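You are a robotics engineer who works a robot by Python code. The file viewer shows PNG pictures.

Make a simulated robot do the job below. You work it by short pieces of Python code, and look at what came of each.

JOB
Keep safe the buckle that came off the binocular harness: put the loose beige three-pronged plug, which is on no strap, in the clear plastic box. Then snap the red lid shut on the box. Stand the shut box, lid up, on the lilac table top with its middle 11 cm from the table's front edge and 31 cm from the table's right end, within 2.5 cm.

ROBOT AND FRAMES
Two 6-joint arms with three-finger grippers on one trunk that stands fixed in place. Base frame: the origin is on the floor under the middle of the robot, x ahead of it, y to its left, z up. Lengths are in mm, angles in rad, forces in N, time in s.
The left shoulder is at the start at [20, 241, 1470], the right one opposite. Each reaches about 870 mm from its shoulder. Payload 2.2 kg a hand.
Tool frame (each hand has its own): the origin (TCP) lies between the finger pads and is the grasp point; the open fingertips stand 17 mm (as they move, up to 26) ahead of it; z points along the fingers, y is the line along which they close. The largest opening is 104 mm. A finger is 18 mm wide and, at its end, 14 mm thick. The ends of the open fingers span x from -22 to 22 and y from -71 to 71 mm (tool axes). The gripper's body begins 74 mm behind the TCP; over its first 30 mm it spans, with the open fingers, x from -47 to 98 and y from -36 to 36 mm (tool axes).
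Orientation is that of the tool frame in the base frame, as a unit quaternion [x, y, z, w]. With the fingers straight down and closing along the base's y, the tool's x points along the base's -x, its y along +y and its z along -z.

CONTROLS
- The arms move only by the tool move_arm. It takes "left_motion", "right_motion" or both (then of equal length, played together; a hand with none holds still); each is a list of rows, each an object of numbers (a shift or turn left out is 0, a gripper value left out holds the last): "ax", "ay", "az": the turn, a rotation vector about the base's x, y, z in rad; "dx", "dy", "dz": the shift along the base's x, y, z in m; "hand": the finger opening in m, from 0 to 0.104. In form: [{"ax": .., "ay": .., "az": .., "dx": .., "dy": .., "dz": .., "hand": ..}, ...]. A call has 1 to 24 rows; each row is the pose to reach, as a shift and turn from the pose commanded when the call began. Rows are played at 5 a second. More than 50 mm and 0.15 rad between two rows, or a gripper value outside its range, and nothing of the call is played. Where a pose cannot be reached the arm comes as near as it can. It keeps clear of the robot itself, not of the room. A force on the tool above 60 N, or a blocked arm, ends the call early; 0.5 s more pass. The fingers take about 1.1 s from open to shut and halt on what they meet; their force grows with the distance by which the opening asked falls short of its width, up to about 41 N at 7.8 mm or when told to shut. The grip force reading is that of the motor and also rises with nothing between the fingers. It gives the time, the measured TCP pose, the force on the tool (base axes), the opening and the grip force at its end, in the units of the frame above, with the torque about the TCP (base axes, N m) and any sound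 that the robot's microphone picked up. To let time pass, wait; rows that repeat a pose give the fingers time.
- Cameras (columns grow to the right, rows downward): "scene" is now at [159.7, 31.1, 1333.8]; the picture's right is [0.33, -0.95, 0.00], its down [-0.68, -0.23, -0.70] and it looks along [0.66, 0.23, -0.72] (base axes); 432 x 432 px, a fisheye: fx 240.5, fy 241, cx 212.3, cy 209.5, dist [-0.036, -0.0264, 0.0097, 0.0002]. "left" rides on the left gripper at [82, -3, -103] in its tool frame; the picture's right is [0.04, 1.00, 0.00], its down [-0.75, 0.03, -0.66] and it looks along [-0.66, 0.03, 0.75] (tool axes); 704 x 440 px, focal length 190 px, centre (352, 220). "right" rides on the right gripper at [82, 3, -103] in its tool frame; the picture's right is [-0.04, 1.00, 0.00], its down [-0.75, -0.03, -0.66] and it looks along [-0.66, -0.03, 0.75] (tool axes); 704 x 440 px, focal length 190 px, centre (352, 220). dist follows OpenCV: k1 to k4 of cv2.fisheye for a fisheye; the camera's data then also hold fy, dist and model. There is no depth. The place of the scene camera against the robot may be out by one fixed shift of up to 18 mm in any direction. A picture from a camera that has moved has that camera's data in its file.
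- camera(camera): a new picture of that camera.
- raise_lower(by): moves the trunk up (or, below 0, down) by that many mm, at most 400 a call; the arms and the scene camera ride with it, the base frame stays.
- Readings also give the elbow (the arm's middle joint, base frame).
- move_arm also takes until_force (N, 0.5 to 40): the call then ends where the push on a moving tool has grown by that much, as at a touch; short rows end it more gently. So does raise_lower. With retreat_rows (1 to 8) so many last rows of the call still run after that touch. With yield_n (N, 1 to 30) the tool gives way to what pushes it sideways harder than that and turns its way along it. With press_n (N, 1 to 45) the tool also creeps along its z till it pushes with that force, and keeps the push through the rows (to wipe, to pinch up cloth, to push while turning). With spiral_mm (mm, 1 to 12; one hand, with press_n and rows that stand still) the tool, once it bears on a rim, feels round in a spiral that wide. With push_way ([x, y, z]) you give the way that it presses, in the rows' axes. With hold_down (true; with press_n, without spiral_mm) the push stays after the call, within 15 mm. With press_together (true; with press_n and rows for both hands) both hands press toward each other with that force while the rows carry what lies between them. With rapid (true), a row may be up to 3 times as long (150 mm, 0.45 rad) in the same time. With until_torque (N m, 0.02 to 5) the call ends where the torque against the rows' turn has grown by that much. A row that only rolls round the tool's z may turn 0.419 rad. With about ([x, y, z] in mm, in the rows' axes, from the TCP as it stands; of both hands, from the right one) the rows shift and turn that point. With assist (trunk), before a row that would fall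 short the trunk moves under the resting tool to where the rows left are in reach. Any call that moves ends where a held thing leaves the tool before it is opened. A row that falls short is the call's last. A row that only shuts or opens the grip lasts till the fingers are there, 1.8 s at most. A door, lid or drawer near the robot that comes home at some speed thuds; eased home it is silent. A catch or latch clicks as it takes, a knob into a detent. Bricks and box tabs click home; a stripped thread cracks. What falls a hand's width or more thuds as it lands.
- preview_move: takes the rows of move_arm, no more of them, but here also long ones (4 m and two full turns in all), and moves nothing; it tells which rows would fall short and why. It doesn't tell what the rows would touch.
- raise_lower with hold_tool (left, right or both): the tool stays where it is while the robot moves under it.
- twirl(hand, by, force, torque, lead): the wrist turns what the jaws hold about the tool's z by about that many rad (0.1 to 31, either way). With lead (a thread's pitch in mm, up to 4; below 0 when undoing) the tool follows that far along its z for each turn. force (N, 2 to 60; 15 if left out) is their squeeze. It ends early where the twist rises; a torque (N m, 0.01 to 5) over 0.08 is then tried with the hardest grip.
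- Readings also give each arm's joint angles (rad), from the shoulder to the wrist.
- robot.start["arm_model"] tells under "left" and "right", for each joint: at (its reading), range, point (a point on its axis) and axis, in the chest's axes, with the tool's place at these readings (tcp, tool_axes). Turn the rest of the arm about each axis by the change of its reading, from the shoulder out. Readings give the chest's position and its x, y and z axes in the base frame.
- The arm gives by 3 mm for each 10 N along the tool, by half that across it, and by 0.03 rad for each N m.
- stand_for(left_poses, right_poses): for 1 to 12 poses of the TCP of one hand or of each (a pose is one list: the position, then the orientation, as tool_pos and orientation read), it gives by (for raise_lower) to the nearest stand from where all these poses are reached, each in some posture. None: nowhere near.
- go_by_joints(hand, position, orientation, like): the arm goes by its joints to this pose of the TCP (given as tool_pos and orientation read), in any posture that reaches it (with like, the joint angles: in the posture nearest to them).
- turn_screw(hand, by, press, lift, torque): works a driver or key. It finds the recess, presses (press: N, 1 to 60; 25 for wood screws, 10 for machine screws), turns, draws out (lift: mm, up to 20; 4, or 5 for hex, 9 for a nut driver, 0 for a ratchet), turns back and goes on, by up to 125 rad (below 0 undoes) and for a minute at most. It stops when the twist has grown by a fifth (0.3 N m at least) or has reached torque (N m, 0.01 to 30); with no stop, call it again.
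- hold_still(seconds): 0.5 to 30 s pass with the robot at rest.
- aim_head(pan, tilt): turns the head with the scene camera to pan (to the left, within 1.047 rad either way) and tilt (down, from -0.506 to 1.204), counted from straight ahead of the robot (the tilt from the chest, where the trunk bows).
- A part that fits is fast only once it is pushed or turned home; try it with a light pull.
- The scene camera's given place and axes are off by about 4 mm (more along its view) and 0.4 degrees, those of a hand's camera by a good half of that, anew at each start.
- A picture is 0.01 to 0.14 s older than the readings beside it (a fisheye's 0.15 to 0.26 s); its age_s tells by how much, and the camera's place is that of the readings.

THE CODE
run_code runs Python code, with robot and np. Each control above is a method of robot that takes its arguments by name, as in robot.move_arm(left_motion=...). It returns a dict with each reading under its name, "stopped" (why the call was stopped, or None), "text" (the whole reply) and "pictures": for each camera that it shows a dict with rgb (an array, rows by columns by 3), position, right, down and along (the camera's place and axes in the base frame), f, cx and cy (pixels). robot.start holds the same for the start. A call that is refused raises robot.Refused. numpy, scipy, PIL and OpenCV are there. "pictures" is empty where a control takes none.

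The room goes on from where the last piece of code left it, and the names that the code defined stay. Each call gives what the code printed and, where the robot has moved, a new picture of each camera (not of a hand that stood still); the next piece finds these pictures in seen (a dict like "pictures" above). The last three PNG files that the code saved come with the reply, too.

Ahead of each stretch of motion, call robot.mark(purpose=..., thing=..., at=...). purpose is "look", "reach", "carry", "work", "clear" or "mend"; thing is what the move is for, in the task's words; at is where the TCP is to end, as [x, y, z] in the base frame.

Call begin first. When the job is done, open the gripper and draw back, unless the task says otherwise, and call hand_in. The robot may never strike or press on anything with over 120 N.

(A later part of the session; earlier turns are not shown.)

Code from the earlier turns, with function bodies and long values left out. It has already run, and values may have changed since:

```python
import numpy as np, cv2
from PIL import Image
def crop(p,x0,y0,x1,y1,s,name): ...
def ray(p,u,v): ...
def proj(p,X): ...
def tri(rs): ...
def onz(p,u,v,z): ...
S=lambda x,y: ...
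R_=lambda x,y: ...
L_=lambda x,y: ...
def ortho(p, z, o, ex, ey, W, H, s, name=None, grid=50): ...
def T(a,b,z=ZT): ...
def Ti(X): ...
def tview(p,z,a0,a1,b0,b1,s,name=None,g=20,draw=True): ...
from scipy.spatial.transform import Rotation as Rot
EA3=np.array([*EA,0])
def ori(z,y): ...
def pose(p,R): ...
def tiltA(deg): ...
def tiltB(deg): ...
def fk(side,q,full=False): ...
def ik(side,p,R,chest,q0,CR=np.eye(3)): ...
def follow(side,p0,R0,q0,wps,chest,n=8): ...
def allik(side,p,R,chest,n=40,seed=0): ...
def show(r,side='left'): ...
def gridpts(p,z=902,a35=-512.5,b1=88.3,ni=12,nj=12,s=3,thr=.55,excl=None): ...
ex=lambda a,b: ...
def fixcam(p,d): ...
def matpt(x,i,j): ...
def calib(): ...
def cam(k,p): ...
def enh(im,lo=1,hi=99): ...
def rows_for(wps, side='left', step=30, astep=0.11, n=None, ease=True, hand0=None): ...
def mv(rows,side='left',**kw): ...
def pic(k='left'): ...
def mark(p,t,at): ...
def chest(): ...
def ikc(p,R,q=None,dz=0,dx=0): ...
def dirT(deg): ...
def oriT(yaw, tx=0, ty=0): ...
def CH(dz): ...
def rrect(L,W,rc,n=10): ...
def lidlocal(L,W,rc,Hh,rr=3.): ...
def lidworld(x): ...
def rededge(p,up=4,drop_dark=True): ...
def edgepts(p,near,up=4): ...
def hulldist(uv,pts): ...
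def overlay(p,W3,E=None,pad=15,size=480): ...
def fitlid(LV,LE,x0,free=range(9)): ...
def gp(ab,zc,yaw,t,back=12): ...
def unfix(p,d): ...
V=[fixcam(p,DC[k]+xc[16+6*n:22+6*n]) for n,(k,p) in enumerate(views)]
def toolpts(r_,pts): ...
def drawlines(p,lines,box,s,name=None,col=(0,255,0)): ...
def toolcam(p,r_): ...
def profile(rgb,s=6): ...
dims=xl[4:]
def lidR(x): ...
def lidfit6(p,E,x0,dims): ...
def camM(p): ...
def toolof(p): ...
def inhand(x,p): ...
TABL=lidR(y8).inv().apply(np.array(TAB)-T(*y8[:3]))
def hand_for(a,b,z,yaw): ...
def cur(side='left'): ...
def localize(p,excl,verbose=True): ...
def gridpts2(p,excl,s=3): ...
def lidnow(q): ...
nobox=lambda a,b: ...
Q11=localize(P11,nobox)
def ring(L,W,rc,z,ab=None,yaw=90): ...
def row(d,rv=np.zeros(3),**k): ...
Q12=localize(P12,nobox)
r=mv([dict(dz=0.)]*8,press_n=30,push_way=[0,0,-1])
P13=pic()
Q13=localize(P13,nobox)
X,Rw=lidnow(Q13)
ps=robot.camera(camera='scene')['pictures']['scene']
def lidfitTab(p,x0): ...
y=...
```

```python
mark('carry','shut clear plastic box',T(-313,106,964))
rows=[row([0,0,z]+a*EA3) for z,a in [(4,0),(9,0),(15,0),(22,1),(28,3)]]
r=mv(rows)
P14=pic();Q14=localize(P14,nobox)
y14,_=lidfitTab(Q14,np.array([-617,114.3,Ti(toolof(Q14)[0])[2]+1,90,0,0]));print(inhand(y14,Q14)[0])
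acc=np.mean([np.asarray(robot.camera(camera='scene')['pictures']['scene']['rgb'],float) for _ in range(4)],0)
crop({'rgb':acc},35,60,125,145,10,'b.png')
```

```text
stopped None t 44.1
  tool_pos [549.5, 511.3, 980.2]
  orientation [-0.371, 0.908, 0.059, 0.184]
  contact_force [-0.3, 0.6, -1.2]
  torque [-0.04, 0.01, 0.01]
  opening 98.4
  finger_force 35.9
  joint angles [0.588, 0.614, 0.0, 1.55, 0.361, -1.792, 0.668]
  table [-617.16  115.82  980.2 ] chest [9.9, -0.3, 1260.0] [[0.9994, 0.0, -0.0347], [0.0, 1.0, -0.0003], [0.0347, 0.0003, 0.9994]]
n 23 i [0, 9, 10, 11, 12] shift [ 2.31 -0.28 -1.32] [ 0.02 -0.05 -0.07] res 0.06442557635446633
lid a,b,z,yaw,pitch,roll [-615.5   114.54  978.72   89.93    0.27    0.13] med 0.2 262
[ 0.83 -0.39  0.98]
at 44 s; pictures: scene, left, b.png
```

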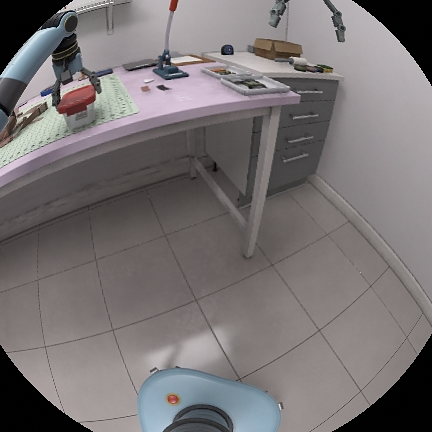

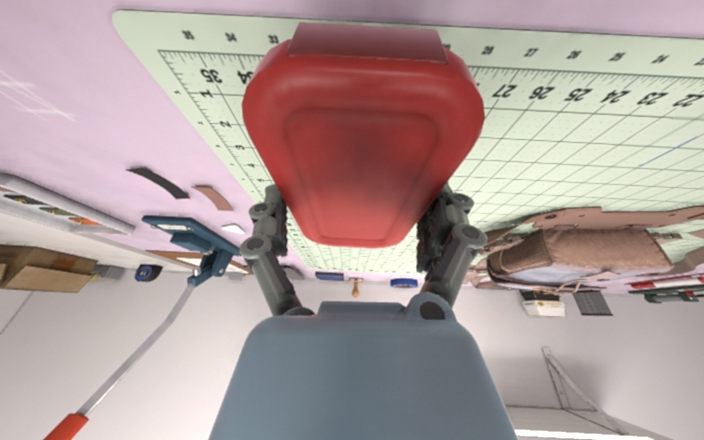

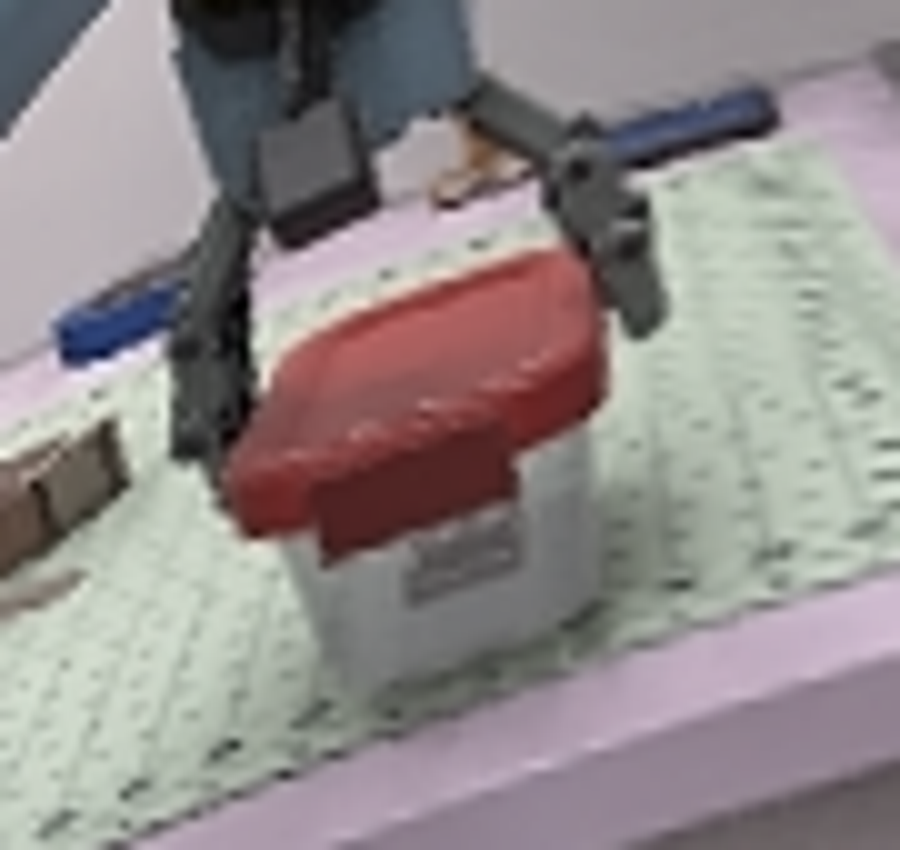

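```python
ims=[tview(v,900,-380,40,-50,200,2.2) for v in (V[3],V[4],V[1],pic('right'))]
Image.fromarray(np.vstack([np.hstack(ims[:2]),np.hstack(ims[2:])])).save('a.png')
```

```text
at 44 s; pictures: a.png
```

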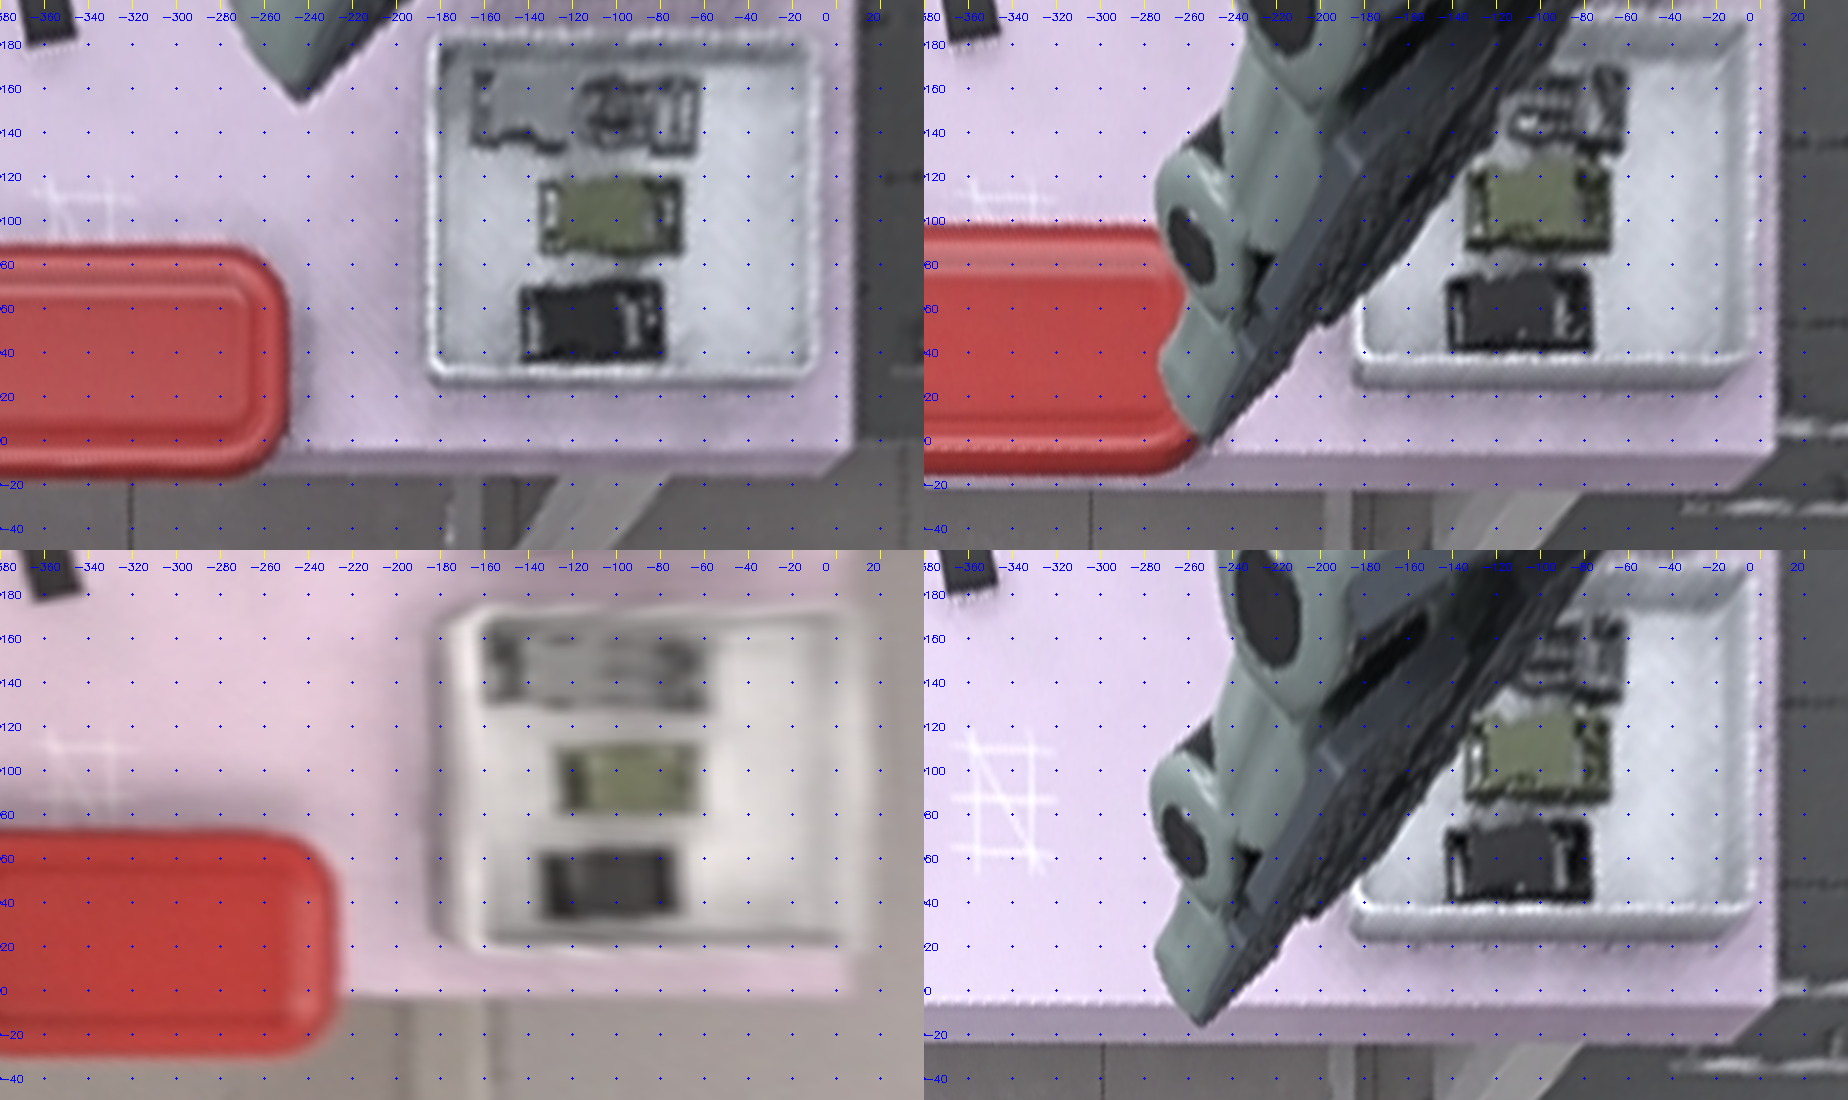

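```python
tl,Rl=inhand(y14,Q14)
for yaw in (44,48,52,58):
    for z in (966.5,985,1005):
        ph,Rh=hand_for(-302,107,z,yaw);q,e=ikc(ph,Rh);print(yaw,z,q,round(e,1))
for d in (3,6):
    ph,Rh=hand_for(-302-d*.67,107-d*.74,966.5,48);print(d,ikc(ph,Rh))
```

```text
44 966.5 [ 1.37  0.08  0.    0.18  0.1  -1.13 -0.12] 1.8
44 985 [ 1.4   0.08  0.    0.18  0.09 -1.16 -0.12] 0.0
44 1005 [ 1.35  0.08  0.    0.34  0.09 -1.27 -0.11] 0.0
48 966.5 [ 1.37  0.07  0.    0.18  0.06 -1.13 -0.04] 1.2
48 985 [ 1.35  0.07  0.    0.29  0.06 -1.21 -0.03] 0.0
48 1005 [ 1.34  0.07  0.    0.37  0.06 -1.28 -0.03] 0.0
52 966.5 [ 1.37  0.06  0.    0.18  0.03 -1.12  0.05] 0.8
52 985 [ 1.34  0.06  0.    0.31  0.03 -1.22  0.05] 0.0
52 1005 [ 1.33  0.06  0.    0.38  0.03 -1.29  0.06] 0.0
58 966.5 [ 1.37  0.05  0.    0.18 -0.03 -1.13  0.18] 1.0
58 985 [ 1.34  0.05  0.    0.3  -0.02 -1.22  0.18] 0.0
58 1005 [ 1.34  0.05  0.    0.38 -0.02 -1.29  0.18] 0.0
3 (array([ 1.31,  0.07,  0.  ,  0.31,  0.06, -1.2 , -0.03]), np.float64(2.9833882239817724e-13))
6 (array([ 1.26,  0.07,  0.  ,  0.41,  0.07, -1.25, -0.03]), np.float64(7.144356799055547e-13))
at 44 s; pictures: none, as the robot has not moved
```

```python
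TG=(-304.5,104.3)
wps=[(*hand_for(-560,112,996,84),None),(*hand_for(-370,105,995,58),None),(*hand_for(*TG,977,52),None)]
rows=rows_for(wps,step=26,astep=.09)
txt=robot.preview_move(left_motion=rows)['text'];print(len(rows),txt)
if 'every row' in txt:
    mark('carry','shut clear plastic box',hand_for(*TG,966.5,52)[0])
    r=mv(rows)
    P15=pic();lidnow(P15)
    print(robot.preview_move(left_motion=[row([0,0,-z]) for z in np.arange(2.5,16,2.5)])['text'])
    tview(P15,900,-500,-150,-40,260,3,'a.png')
```

```text
15 every row is in reach
stopped None t 47.8
  tool_pos [762.8, 284.4, 975.2]
  orientation [-0.057, 0.979, -0.004, 0.193]
  contact_force [-0.2, 0.0, -1.0]
  torque [-0.01, -0.03, -0.03]
  opening 98.4
  finger_force 35.7
  joint angles [1.292, 0.061, 0.0, 0.379, 0.026, -1.244, 0.058]
  table [-305.89  106.21  975.2 ] chest [10.1, -0.6, 1260.0] [[0.9994, 0.0001, -0.0349], [-0.0001, 1.0, 0.0], [0.0349, 0.0, 0.9994]]
lid centre [-304.16  104.84  974.89] yaw 52.11 far end up deg -0.09 left side up deg 0.26
every row is in reach
at 48 s; pictures: scene, left, a.png
```

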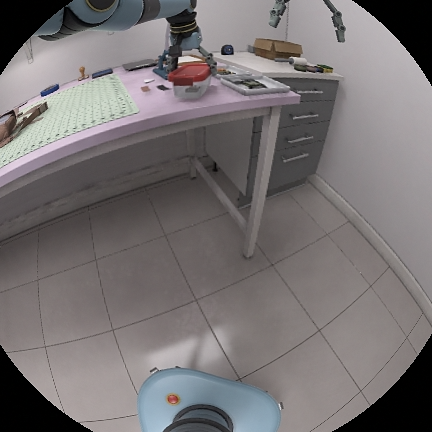

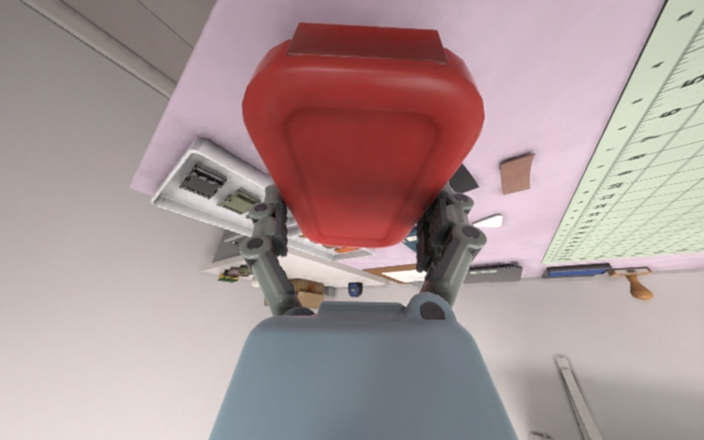

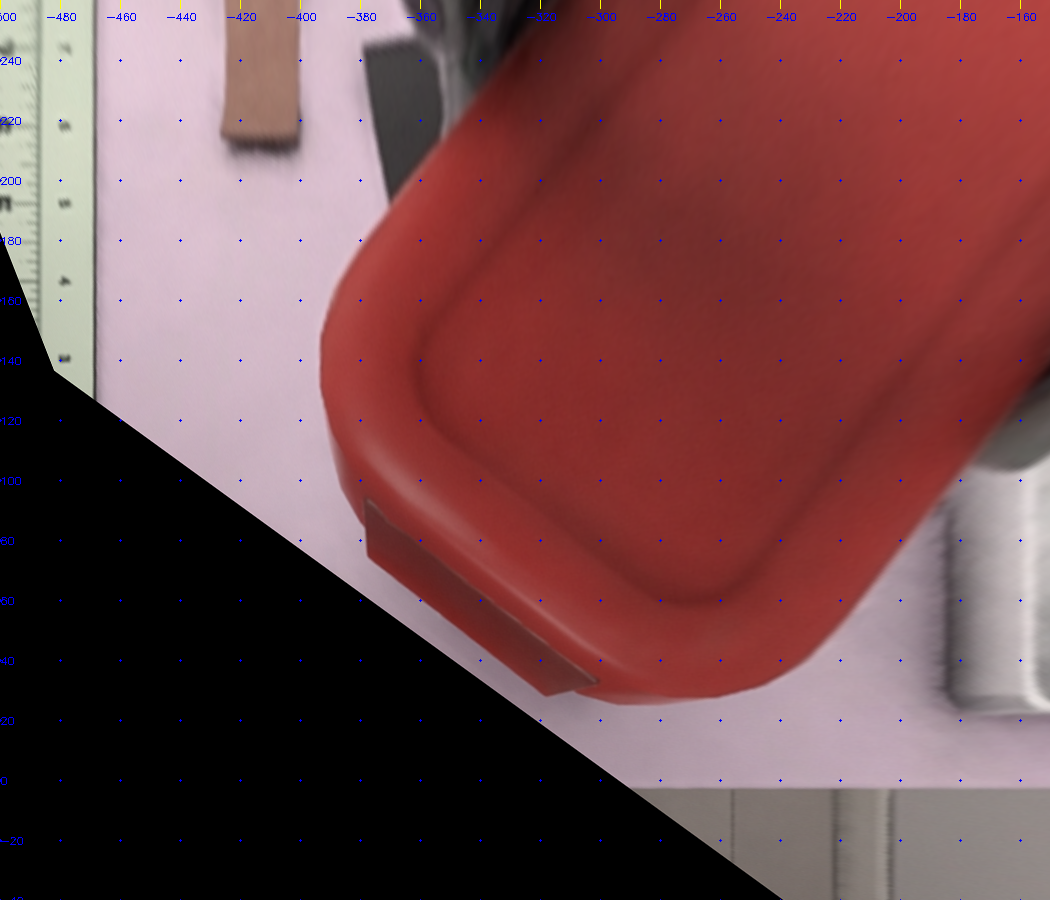

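```python
r=mv([row([0,0,-z]) for z in np.arange(2,15,2.)],until_force=4)
P16=pic();lidnow(P16)
```

```text
stopped stopped in row 7 (left hand): the force on the tool changed by as much as was asked; the commanded pose now lies on the row's line, as far along as the tool got t 49.8
  tool_pos [762.7, 283.0, 967.4]
  orientation [-0.058, 0.979, -0.004, 0.194]
  contact_force [-0.4, 0.6, -1.1]
  torque [-0.01, -0.02, 0.03]
  opening 98.4
  finger_force 36.4
  joint angles [1.297, 0.059, 0.0, 0.342, 0.026, -1.211, 0.059]
  table [-304.97  105.15  967.4 ] chest [9.8, -0.6, 1259.9] [[0.9994, 0.0, -0.0347], [0.0, 1.0, -0.0001], [0.0347, 0.0001, 0.9994]]
lid centre [-305.68  105.21  967.34] yaw 52.16 far end up deg 0.08 left side up deg 0.28
at 50 s; pictures: scene, left
```

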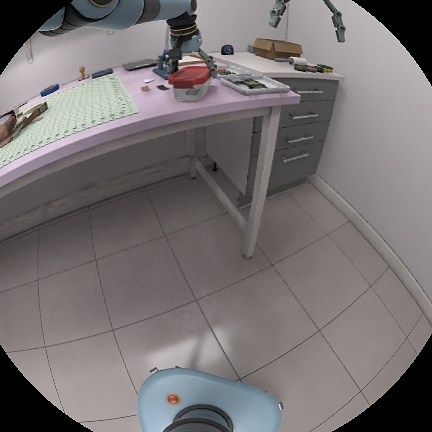

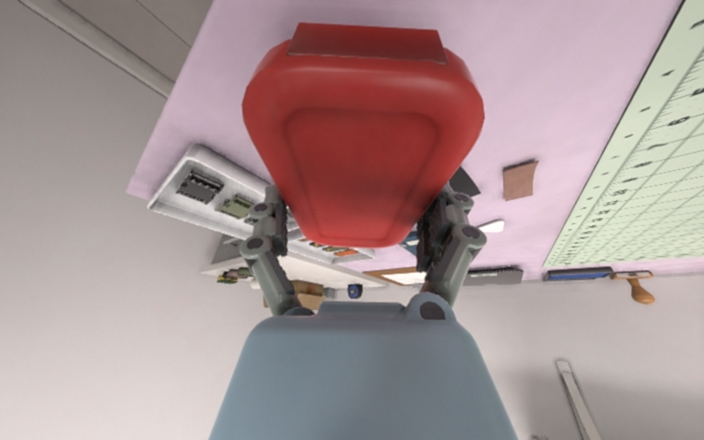

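```python
p0,R0,_=cur()
bk=-dirT(52)
rows=[row([0,0,-.7],hand=.101),row([0,0,-.7],hand=.104),row([0,0,-.7],hand=.104)]+[row(np.array([0,0,z])+bk*b,hand=.104) for z,b in [(5,1),(16,4),(34,11),(58,24),(82,42),(100,60),(110,72)]]
print(robot.preview_move(left_motion=rows)['text'])
mark('clear','shut clear plastic box',p0+[0,0,110]+bk*72)
r=mv(rows)
P17=pic();y17,W17=lidfitTab(P17,np.array([-305,105,966.5,52,0,0]))
acc=np.mean([np.asarray(robot.camera(camera='scene')['pictures']['scene']['rgb'],float) for _ in range(4)],0)
crop({'rgb':acc},130,40,300,130,8,'a.png')
PR3=pic('right');crop(PR3,400,60,660,300,4,'b.png')
tview(P17,900,-500,40,-40,300,2.5,'c.png')
```

```text
every row is in reach
stopped None t 52.5
  tool_pos [691.4, 274.9, 1077.8]
  orientation [-0.058, 0.979, -0.004, 0.194]
  contact_force [0.5, -0.5, 0.0]
  torque [-0.01, 0.04, 0.0]
  opening 103.9
  finger_force 0.1
  joint angles [1.065, 0.063, 0.0, 1.187, 0.038, -1.824, 0.086]
  table [-349.66   49.   1077.8 ] chest [9.9, -0.5, 1260.0] [[0.9994, 0.0, -0.0347], [0.0, 1.0, -0.0001], [0.0347, 0.0001, 0.9994]]
lid a,b,z,yaw,pitch,roll [-303.48  107.43  964.4    52.04    0.18   -0.26] med 0.1 180
at 52 s; pictures: scene, left, a.png, b.png, c.png
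```

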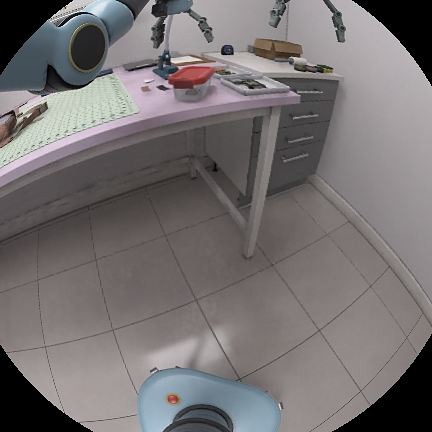

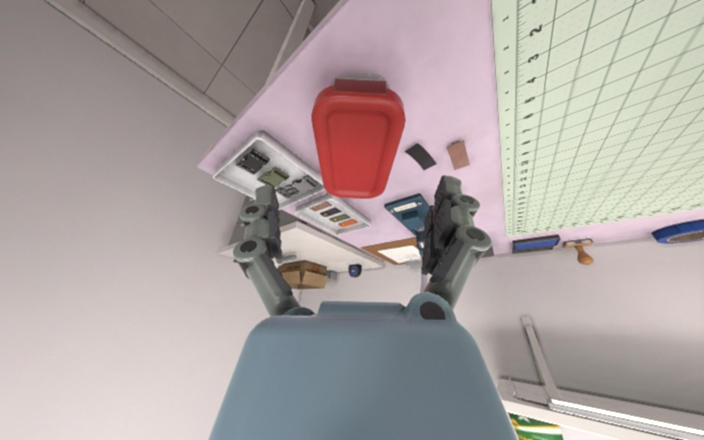

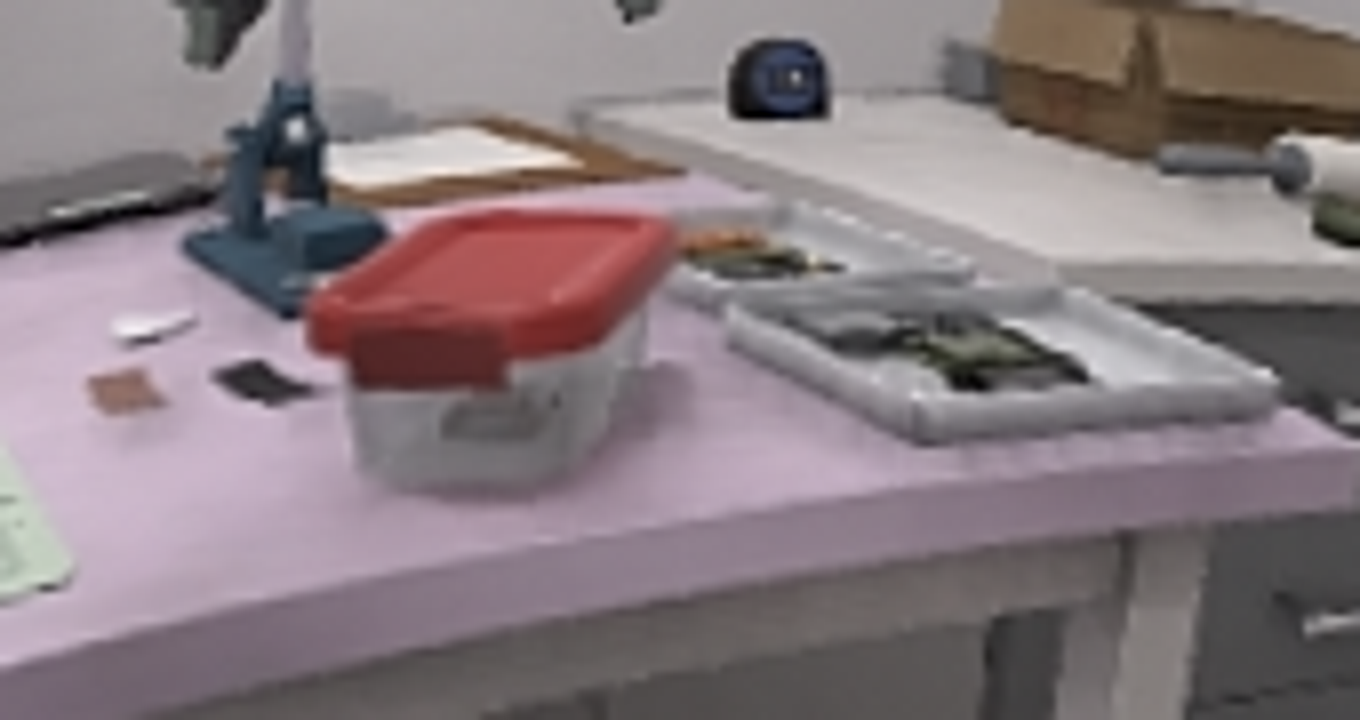

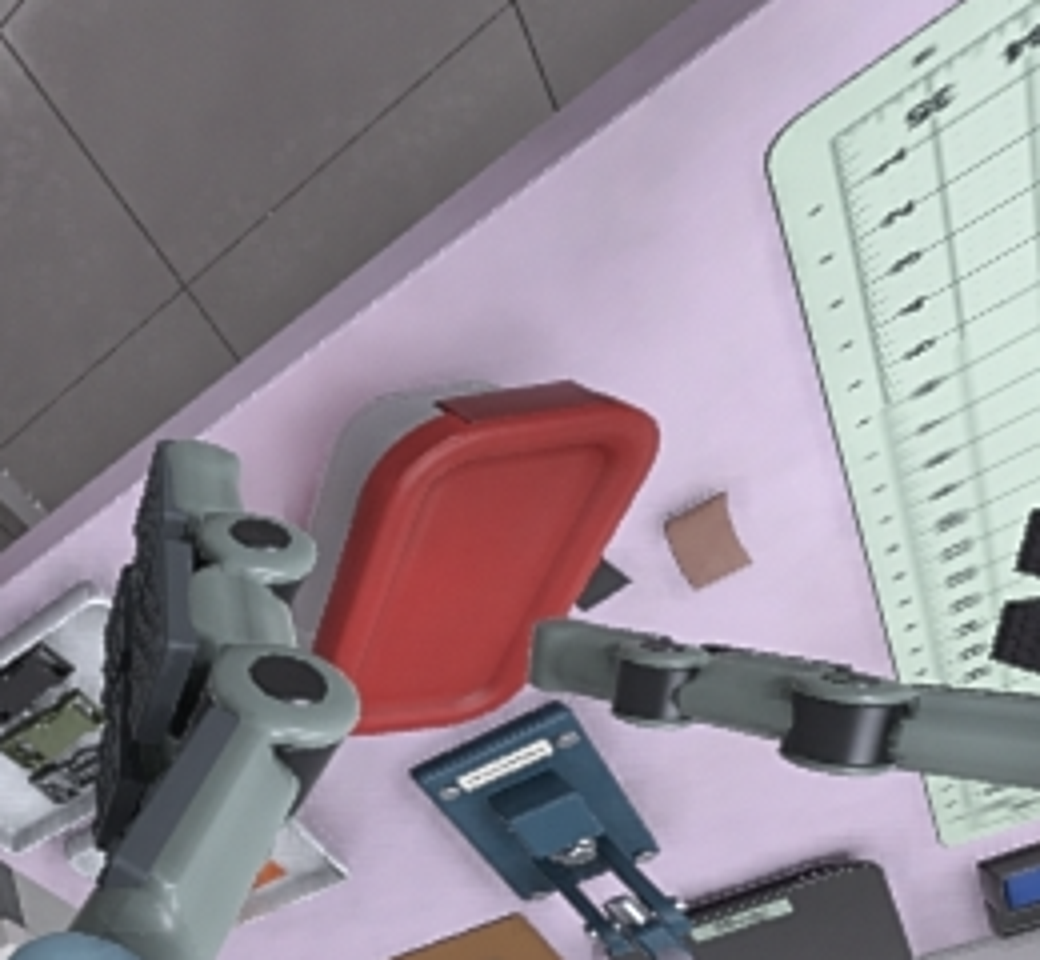

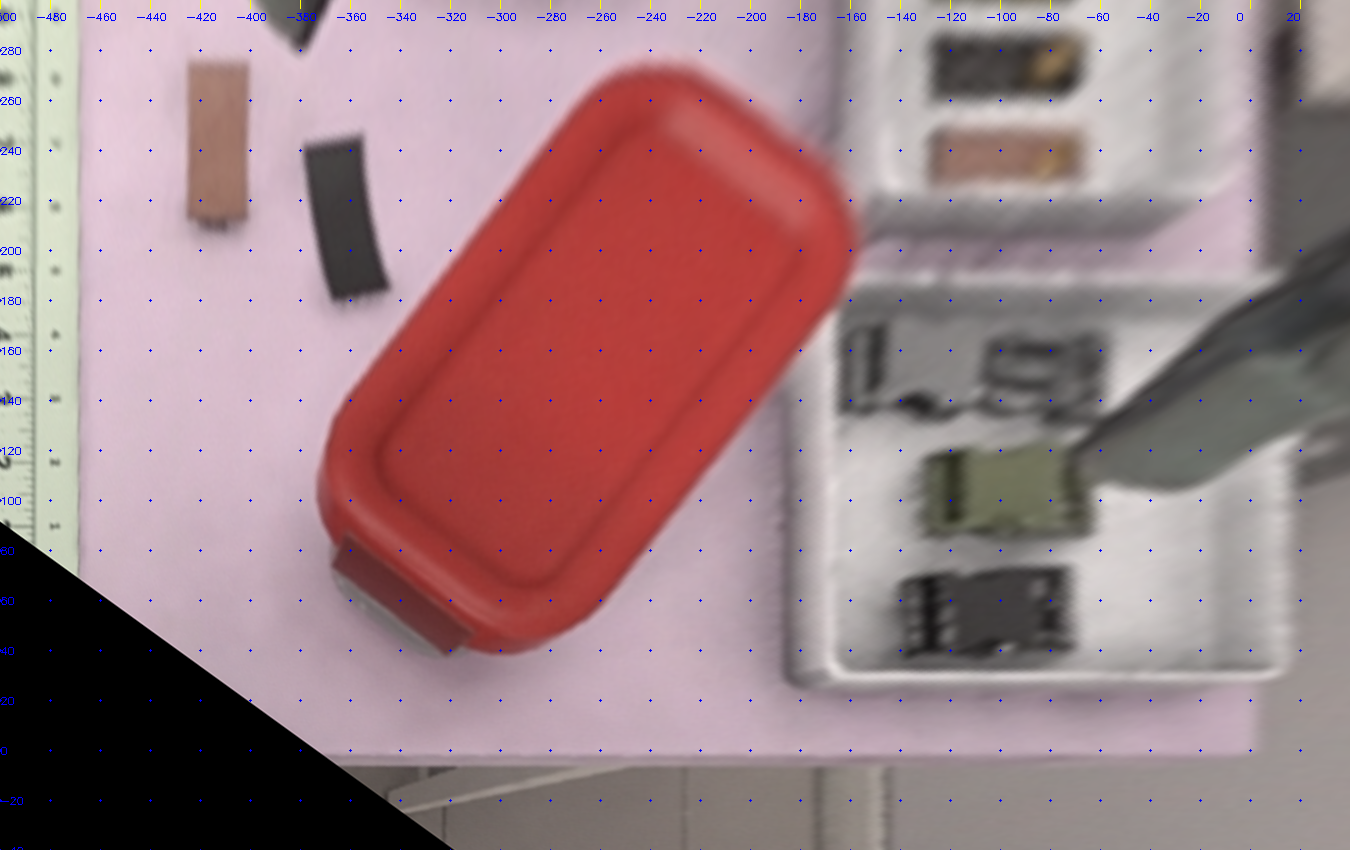

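Request:
hand_in()

```text
Handed in.
```

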